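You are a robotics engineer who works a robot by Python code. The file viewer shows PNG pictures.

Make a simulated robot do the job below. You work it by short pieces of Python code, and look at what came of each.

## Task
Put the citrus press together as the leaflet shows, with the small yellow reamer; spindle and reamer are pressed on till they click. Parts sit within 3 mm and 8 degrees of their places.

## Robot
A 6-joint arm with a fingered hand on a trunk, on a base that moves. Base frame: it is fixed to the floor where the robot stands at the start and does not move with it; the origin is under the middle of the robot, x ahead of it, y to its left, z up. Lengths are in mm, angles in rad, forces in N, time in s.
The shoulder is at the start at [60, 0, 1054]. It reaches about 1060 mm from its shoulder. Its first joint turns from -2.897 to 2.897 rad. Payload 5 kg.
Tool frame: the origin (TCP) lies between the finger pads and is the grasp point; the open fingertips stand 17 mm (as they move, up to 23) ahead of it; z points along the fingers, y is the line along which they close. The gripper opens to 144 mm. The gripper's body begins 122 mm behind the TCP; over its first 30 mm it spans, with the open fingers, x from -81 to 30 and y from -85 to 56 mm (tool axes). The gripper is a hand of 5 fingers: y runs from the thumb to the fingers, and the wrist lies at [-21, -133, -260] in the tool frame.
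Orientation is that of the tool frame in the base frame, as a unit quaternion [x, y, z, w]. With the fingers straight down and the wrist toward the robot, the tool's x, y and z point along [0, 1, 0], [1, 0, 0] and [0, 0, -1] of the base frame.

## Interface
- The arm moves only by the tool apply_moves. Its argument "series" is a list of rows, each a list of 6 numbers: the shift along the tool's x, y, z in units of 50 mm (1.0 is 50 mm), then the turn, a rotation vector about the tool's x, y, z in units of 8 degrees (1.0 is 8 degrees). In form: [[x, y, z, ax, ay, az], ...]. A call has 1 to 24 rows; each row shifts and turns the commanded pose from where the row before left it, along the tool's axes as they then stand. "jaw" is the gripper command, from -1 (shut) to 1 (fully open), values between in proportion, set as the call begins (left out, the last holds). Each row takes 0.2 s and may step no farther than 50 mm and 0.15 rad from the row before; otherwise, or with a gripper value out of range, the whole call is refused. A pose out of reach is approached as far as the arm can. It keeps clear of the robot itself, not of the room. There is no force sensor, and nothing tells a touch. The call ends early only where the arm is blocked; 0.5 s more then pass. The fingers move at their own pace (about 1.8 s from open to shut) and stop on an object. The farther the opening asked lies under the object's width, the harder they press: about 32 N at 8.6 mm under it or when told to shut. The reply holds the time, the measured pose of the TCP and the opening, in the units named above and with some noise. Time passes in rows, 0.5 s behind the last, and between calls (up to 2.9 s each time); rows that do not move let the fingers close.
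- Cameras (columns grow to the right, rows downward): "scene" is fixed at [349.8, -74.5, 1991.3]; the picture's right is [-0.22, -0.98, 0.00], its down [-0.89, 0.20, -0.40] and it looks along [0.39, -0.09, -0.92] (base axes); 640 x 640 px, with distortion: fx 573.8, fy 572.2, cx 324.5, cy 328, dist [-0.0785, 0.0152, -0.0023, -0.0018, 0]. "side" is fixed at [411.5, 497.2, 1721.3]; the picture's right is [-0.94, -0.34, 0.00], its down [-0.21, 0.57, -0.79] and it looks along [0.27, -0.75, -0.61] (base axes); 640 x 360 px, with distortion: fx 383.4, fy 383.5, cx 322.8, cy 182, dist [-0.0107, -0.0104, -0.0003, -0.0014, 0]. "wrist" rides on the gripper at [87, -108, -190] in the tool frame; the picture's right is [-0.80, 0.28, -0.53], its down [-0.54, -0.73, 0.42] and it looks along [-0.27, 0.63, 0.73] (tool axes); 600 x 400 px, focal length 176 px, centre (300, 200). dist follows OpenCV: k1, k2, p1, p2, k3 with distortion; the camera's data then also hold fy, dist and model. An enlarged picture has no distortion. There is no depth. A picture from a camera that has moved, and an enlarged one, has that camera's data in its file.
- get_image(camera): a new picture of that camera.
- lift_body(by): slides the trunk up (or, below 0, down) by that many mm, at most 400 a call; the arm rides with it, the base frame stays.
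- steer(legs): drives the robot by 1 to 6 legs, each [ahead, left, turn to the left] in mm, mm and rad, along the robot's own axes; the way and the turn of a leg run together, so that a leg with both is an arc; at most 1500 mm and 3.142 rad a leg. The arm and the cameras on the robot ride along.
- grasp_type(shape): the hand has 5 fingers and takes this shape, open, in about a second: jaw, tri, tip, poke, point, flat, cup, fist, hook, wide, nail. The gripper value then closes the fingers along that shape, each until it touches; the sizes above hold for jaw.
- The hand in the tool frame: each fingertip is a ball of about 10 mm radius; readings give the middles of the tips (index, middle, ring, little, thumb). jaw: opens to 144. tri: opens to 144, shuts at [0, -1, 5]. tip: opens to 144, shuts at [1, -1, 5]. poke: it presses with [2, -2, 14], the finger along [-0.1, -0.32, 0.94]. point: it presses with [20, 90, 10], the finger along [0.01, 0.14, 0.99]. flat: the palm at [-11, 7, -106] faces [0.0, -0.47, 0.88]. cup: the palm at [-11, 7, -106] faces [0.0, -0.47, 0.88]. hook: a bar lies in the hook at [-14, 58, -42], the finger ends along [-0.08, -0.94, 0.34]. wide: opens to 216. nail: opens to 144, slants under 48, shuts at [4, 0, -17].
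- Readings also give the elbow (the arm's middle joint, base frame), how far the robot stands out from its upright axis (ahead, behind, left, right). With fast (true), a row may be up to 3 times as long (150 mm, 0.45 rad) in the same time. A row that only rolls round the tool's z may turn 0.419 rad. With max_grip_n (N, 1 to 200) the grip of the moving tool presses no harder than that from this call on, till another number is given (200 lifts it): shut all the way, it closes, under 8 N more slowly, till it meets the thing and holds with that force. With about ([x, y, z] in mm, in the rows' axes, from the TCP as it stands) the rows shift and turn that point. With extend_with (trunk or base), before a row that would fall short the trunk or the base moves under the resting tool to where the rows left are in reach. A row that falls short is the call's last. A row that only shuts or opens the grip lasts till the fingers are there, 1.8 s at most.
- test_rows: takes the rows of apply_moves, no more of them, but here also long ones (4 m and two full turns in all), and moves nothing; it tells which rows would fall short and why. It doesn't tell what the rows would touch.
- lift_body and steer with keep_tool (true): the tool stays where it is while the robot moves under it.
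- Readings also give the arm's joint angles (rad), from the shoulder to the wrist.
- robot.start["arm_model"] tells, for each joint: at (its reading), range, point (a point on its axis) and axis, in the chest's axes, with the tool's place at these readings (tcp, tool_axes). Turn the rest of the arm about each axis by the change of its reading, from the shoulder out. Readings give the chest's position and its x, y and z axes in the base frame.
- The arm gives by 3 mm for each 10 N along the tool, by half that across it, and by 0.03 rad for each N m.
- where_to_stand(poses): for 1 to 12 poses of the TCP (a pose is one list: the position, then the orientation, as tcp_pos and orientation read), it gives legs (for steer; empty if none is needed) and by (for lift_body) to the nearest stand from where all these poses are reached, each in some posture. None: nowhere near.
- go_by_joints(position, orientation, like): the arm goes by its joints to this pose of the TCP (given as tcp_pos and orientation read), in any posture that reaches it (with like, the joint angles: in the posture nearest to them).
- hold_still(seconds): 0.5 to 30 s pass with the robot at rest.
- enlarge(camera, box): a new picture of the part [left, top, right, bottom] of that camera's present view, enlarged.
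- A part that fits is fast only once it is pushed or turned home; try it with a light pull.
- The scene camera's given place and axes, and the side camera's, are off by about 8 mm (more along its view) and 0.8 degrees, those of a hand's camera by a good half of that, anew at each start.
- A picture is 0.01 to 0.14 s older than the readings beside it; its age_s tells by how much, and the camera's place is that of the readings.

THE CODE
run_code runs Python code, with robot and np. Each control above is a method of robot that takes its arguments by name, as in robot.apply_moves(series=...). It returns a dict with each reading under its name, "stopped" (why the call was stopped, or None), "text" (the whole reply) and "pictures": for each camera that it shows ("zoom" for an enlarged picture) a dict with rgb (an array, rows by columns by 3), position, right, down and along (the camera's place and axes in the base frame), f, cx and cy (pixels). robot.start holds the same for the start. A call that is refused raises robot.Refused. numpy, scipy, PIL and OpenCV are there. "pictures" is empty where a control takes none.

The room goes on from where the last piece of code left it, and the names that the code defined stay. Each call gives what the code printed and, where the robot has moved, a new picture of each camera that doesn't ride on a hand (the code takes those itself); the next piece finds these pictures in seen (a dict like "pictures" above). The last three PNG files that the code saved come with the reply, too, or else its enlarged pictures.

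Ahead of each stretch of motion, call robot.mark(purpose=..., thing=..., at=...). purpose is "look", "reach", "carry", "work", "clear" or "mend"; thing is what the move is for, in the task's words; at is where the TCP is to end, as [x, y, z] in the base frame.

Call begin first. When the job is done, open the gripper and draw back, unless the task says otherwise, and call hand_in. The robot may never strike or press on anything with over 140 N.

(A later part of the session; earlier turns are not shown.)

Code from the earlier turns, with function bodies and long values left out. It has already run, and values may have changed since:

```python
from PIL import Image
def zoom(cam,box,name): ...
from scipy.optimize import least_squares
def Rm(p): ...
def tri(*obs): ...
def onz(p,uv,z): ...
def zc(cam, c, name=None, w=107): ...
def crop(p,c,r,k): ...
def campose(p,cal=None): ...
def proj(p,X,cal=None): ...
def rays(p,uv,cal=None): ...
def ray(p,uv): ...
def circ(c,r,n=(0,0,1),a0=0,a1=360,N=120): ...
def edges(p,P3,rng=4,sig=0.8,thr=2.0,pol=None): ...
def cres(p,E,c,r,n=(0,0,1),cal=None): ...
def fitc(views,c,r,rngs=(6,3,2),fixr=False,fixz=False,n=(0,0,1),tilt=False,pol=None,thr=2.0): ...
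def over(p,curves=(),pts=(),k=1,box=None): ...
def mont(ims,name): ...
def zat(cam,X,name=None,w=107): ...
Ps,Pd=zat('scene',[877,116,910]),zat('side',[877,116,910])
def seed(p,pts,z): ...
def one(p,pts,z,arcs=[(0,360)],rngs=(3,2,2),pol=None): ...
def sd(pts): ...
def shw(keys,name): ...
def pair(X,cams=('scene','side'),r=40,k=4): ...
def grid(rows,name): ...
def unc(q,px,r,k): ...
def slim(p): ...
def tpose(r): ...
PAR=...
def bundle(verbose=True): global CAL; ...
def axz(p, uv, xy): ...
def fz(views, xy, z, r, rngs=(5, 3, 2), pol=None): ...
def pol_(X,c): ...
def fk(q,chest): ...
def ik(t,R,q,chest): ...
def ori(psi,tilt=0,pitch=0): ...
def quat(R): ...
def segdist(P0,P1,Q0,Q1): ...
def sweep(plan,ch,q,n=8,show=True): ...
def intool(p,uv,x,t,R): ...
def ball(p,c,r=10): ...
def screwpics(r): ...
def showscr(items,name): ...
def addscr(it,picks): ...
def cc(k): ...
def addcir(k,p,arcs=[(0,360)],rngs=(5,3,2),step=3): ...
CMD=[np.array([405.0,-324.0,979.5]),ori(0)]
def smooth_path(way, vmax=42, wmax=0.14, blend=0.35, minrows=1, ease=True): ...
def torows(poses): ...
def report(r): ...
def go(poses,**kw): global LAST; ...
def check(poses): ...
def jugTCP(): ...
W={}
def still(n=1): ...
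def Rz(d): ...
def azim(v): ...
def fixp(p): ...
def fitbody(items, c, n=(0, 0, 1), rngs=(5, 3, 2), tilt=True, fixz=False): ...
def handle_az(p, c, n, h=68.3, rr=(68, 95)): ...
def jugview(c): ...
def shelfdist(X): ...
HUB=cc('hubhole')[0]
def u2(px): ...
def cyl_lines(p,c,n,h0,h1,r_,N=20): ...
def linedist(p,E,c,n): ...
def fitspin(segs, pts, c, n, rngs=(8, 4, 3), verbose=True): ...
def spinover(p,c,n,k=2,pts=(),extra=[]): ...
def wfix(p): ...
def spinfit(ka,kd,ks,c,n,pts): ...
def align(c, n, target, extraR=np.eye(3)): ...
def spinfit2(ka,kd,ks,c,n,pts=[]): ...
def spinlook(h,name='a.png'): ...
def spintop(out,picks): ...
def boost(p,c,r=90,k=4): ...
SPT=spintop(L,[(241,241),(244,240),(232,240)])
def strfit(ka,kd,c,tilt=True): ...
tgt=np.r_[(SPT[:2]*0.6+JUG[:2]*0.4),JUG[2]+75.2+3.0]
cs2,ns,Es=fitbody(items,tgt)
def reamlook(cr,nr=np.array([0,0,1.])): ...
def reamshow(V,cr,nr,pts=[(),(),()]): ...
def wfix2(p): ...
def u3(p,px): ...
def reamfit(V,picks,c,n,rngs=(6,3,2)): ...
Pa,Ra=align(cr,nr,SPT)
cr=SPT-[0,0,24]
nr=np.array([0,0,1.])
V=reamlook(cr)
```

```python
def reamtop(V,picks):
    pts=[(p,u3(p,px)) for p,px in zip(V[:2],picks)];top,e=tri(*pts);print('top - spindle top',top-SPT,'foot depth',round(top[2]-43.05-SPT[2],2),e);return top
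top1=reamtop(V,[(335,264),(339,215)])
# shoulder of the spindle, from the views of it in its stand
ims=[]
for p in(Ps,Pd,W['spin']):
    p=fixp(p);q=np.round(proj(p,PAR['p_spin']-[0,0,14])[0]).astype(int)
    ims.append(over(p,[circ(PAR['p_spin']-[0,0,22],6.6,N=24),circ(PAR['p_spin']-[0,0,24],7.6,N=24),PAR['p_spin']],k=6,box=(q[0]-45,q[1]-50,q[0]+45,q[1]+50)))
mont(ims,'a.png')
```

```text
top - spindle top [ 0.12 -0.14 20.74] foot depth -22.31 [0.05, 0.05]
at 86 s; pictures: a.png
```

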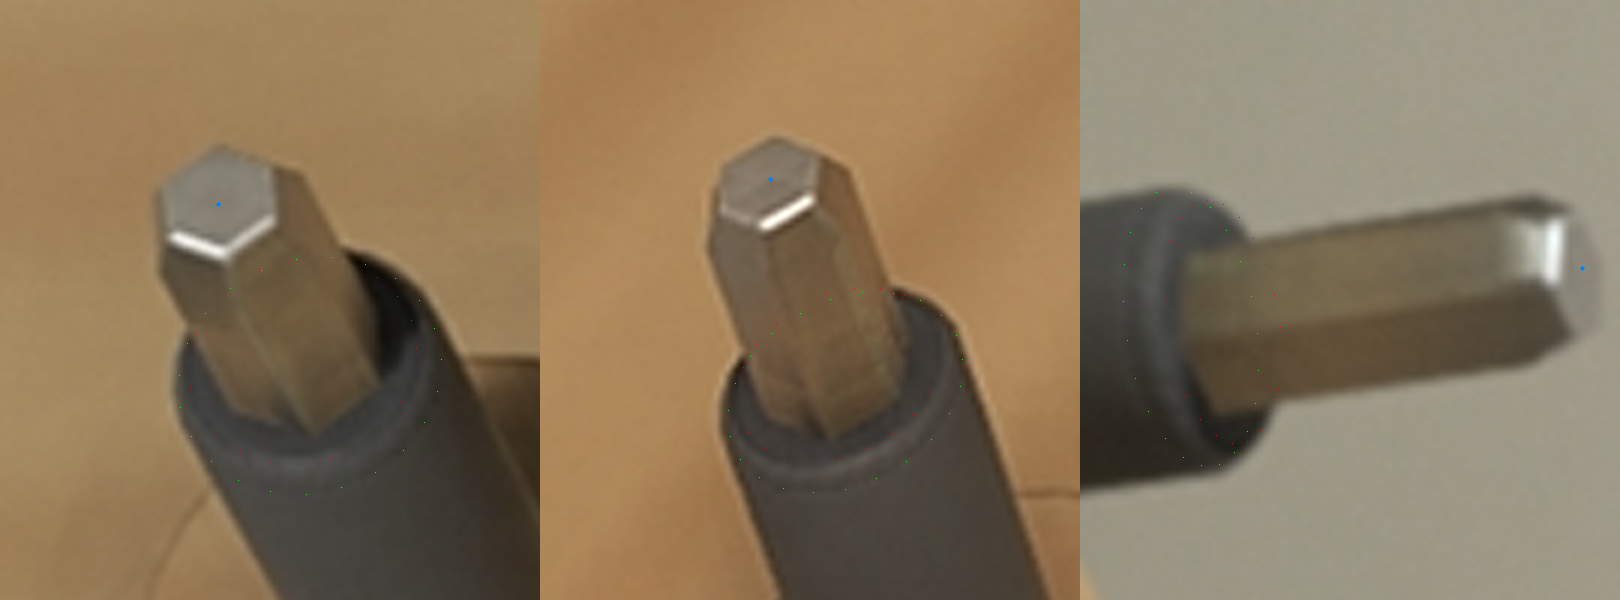

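```python
robot.mark(purpose='work',thing='small yellow reamer',at=(Pa-[0,0,18]).round().tolist())
r=go([(Pa+[0,0,z],Ra) for z in(-28,-24.5,-23)])
r=go([(Pa+[0,0,z],Ra) for z in(-23,-22.5,-21,-19.5,-18)],max_grip_n=3)
cr=SPT-[0,0,22.3];V=reamlook(cr);reamshow(V,cr,nr)
```

```text
t 86.9 stopped None tcp [725.   20.8 986.3] err [ 0.23 -1.97  1.46] rot err deg [ 0.2  -0.12 -0.15] open 32.2 
 tips [[12.4, 26.4, 4.6], [-12.5, 23.9, 4.8], [-34.9, -6.2, -92.9], [-52.1, -8.8, -100.0], [-0.7, -30.6, 3.7]] q [0.113, 0.101, 0.0, 1.593, 0.248, 1.45, -1.733] chest [130.7, -59.3, 904.1]
t 88.3 stopped None tcp [723.7  22.1 989.7] err [-1.07 -0.67 -0.14] rot err deg [ 0.11  0.02 -0.12] open 34.3 
 tips [[12.4, 26.4, 4.6], [-12.5, 23.9, 4.8], [-36.2, -7.9, -87.3], [-52.4, -10.2, -95.2], [-0.7, -30.6, 3.7]] q [0.113, 0.099, 0.0, 1.585, 0.241, 1.461, -1.73] chest [130.8, -59.3, 904.2]
at 88 s; pictures: scene, side, a.png, b.png
```

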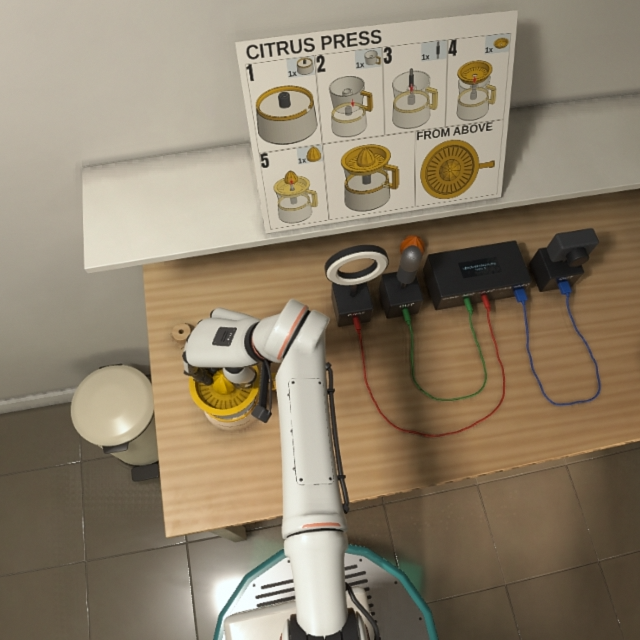

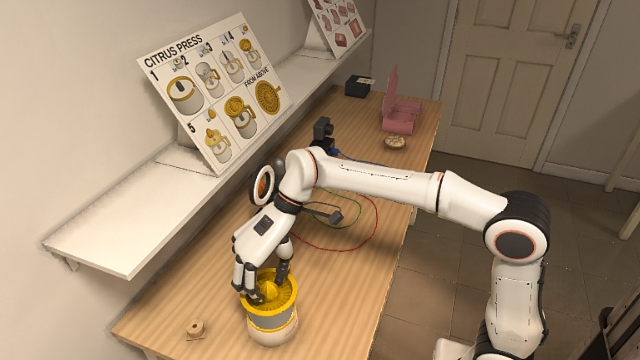

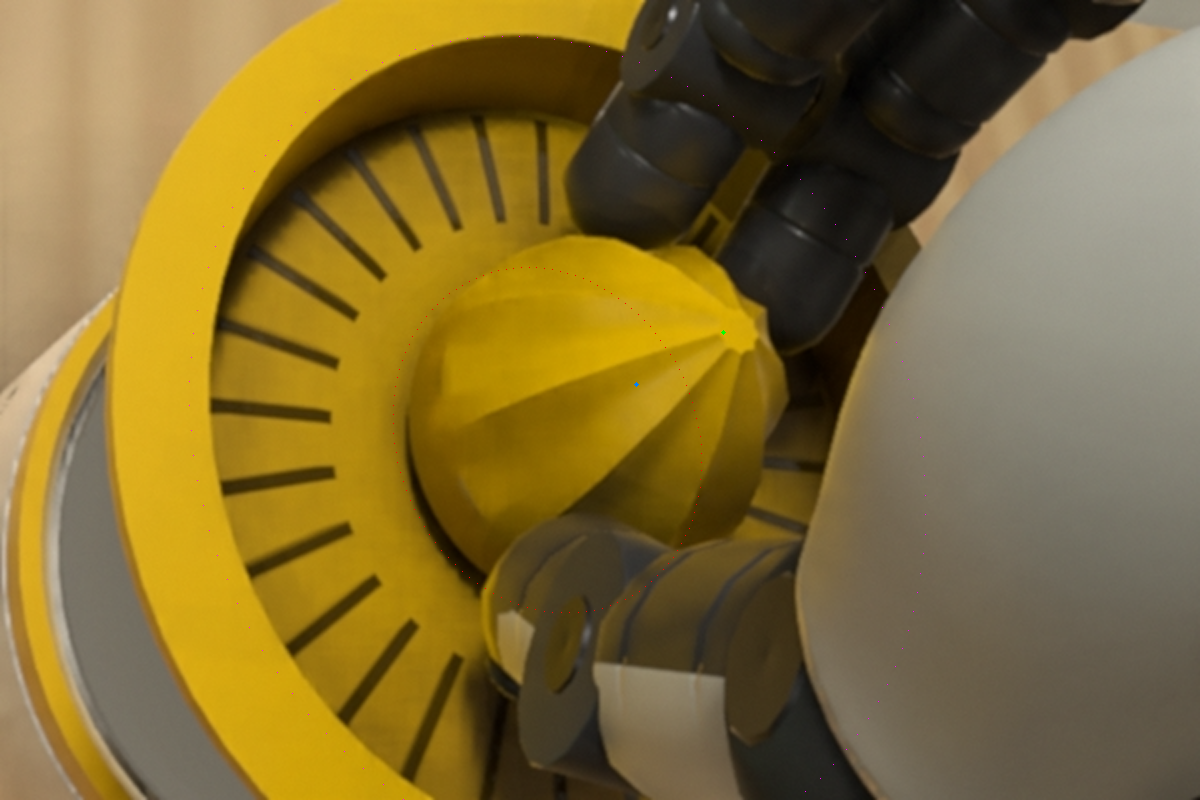

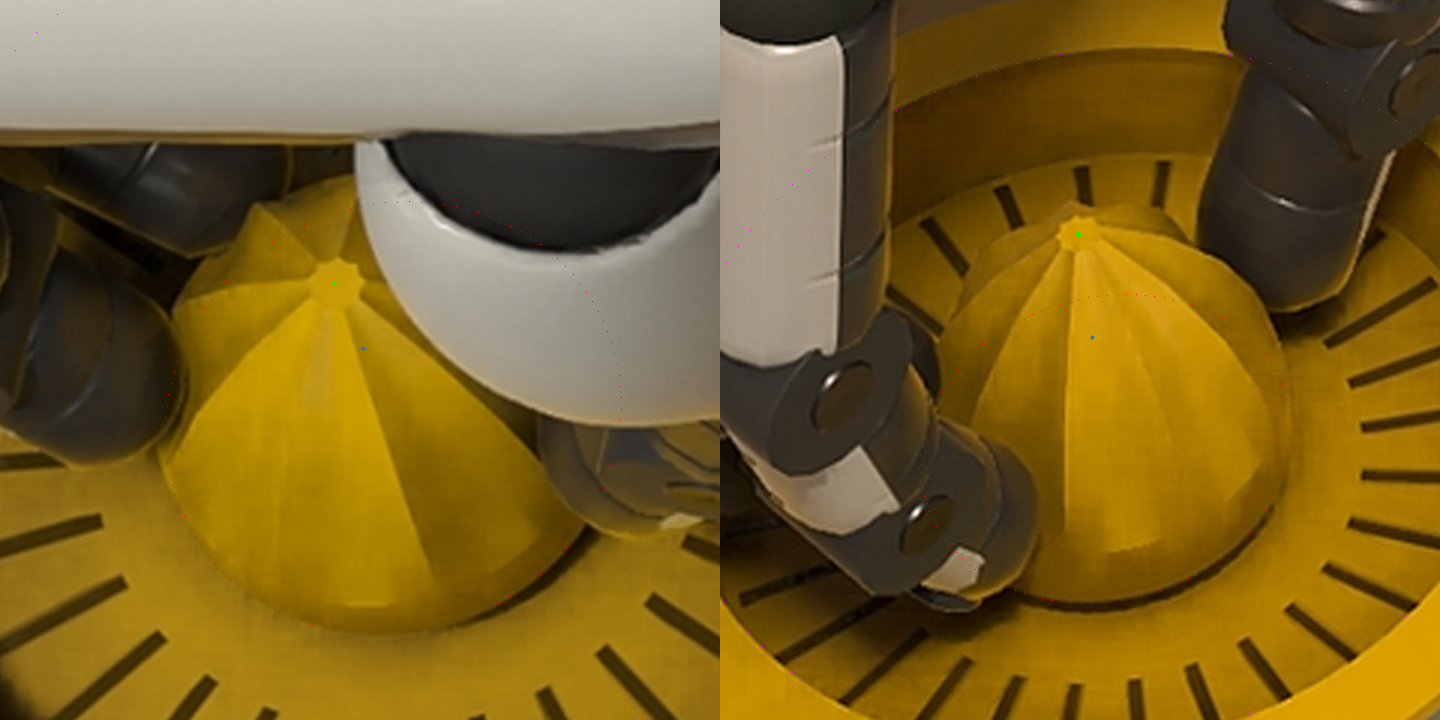

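```python
top2=reamtop(V,[(336,283),(359,235)])
P0,R0_=CMD[0].copy(),CMD[1].copy()
END=np.array([610,-150,1085.])
robot.mark(purpose='clear',thing='citrus press',at=END.tolist())
r=go([(P0+[0,0,z],R0_) for z in(2,10,26,48)],jaw=-0.35,max_grip_n=20)
path=smooth_path([(P0+[-12,-18,72],R0_),(END,R0_)],vmax=36);check(path)
r=go(path,jaw=1)
ka=zat('scene',tgt-[0,-10,25]);kd=zat('side',tgt-[0,0,45],w=160);kd2=zat('side',tgt)
items=[(ka,0,54.8,[(0,360)],(1,1,0)),(kd2,0,54.8,[(0,270),(335,360)],(1,1,0)),(ka,0,65.4,[(-80,100)],(0,0,1))]
cs3,ns3,Es=fitbody(items,cs2);print('strainer - hub axis',cs3[:2]-HUB[:2],cs3[2])
cv_=[circ(cs3,54.8,ns3),top1,circ(*cc('baserim'),a0=100,a1=250,N=50)]
over(ka,cv_,k=2).save('a.png');over(kd,cv_,k=2).save('b.png')
kw=zat('wrist',tgt-[0,0,50],w=170);Image.fromarray(kw['rgb']).resize((1200,800),Image.BICUBIC).save('c.png')
```

```text
top - spindle top [ 0.03 -0.2  20.38] foot depth -22.67 [0.07, 0.07]
t 89.6 stopped None tcp [ 724.8   22.  1038.4] err [ 0.03 -0.77  0.56] rot err deg [ 0.11  0.02 -0.12] open 46.2 
 tips [[13.5, 34.5, 5.6], [-12.6, 32.7, 5.9], [-36.0, -10.8, -80.6], [-51.8, -11.7, -91.9], [-0.4, -35.2, 3.8]] q [0.113, 0.103, 0.0, 1.463, 0.173, 1.581, -1.702] chest [130.7, -59.3, 904.1]
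rows 9 qmin [ 0.12 -0.03  0.    1.43 -0.01  1.62 -2.21  0.  ] qmax [ 0.55  0.1   0.    1.5   0.16  2.06 -1.71  0.  ] maxstep 0.09 shelf hand/wrist [ 99.55 254.31]
every row is in reach
fingertips at the last pose, as now bent (base frame): [[616.0, -115.0, 1080.0], [637.0, -128.0, 1080.0], [635.0, -181.0, 1164.0], [649.0, -190.0, 1176.0], [593.0, -181.0, 1080.0]]
t 91.9 stopped None tcp [ 609.5 -152.5 1084.8] err [-0.5 -2.5 -0.2] rot err deg [ 0.31 -0.15 -0.26] open 143.0 
 tips [[12.2, 80.0, 4.9], [-12.1, 82.4, 5.6], [-36.2, -10.1, -78.6], [-52.3, -10.8, -87.9], [-0.3, -83.5, 2.9]] q [0.555, -0.028, 0.0, 1.497, -0.007, 2.063, -2.218] chest [130.3, -59.7, 904.2]
fit [722.2   21.83 979.88] tilt deg [-0.3  -0.01] [(120, 0.06), (98, 0.06), (59, 0.25)]
strainer - hub axis [-0.48 -0.2 ] 979.8807872570268
at 92 s; pictures: scene, side, a.png, b.png, c.png
```

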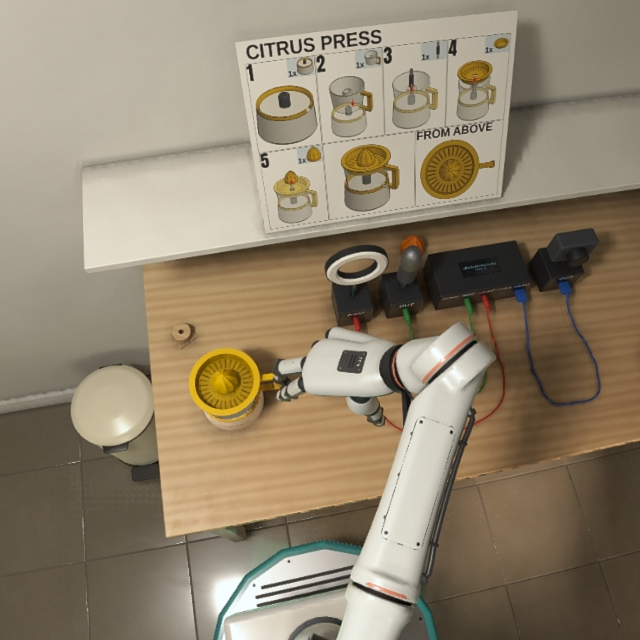

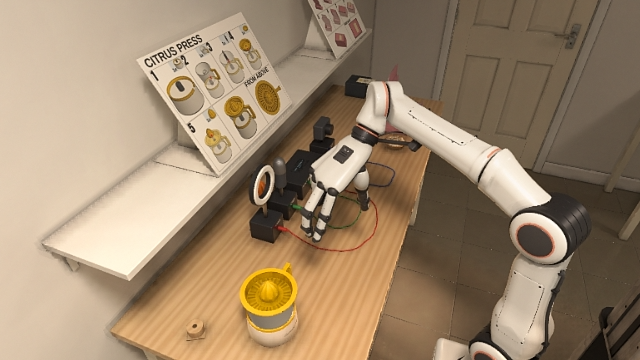

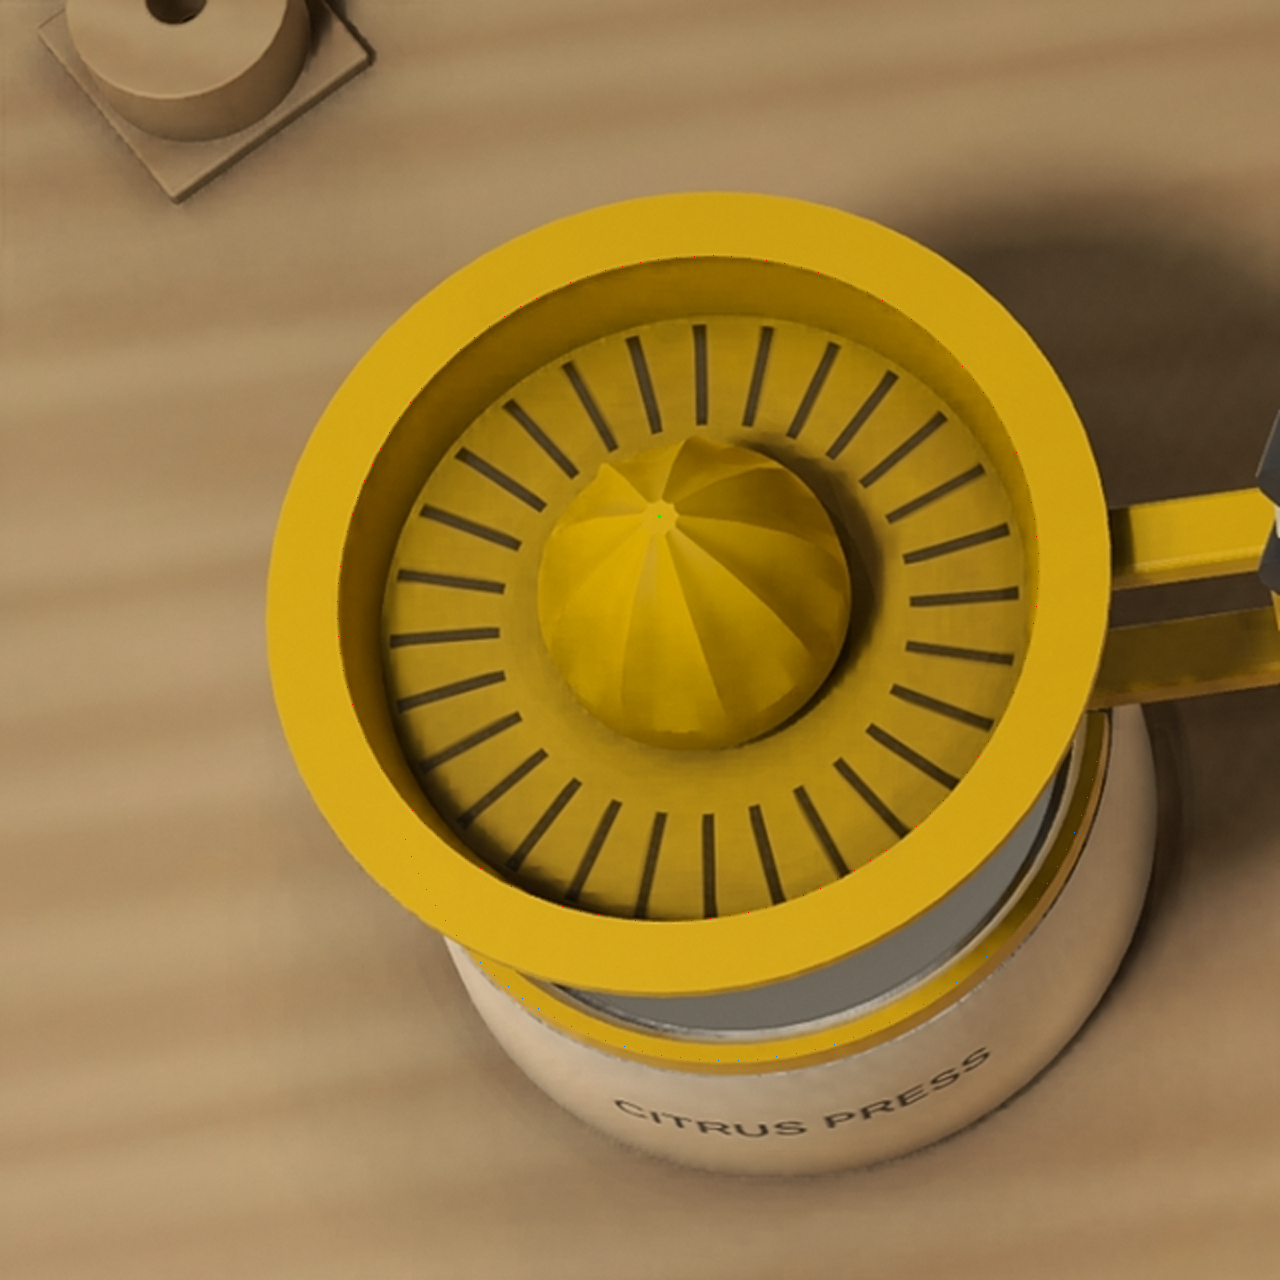

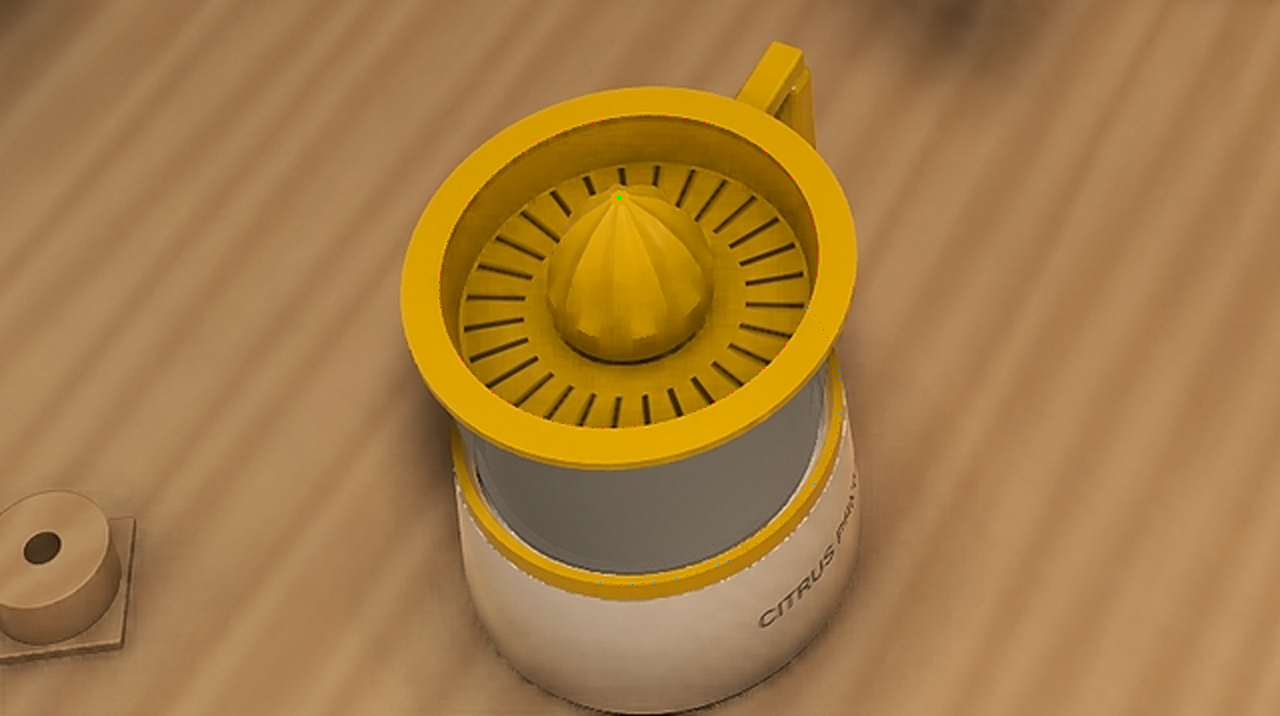

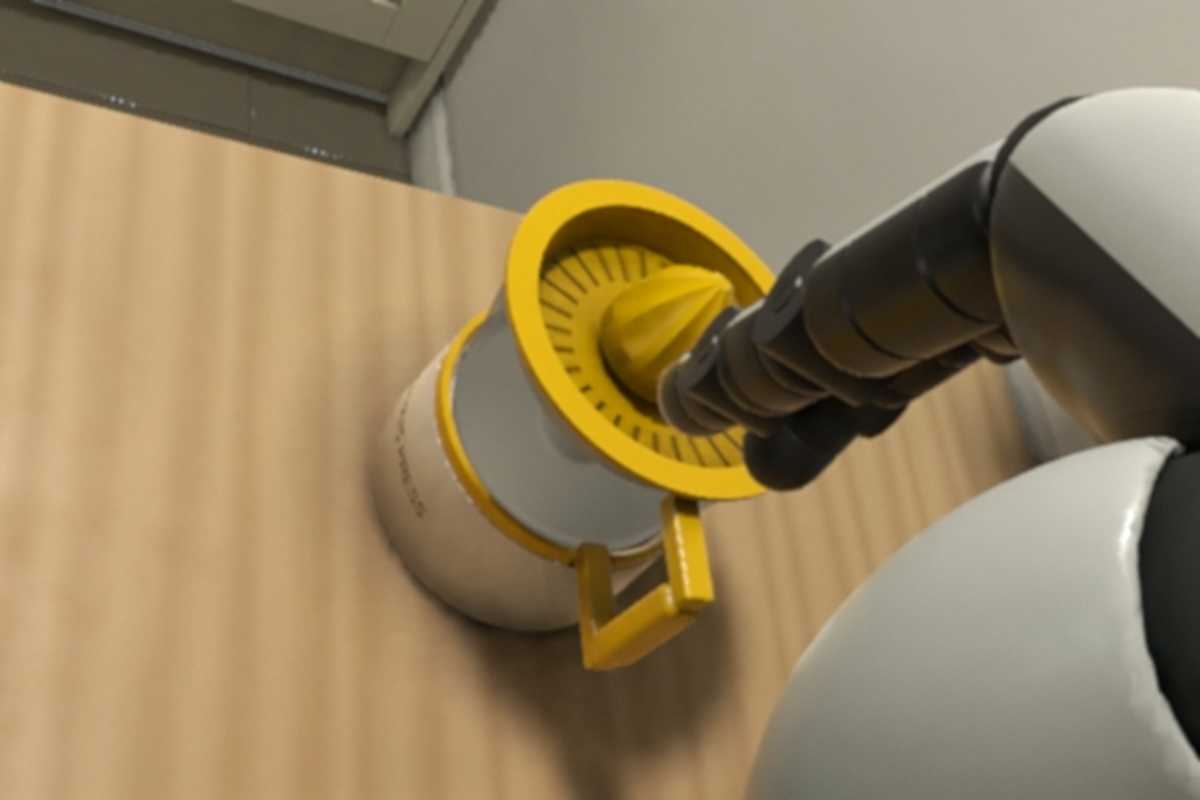

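Request:
hand_in()

```text
Handed in.
```

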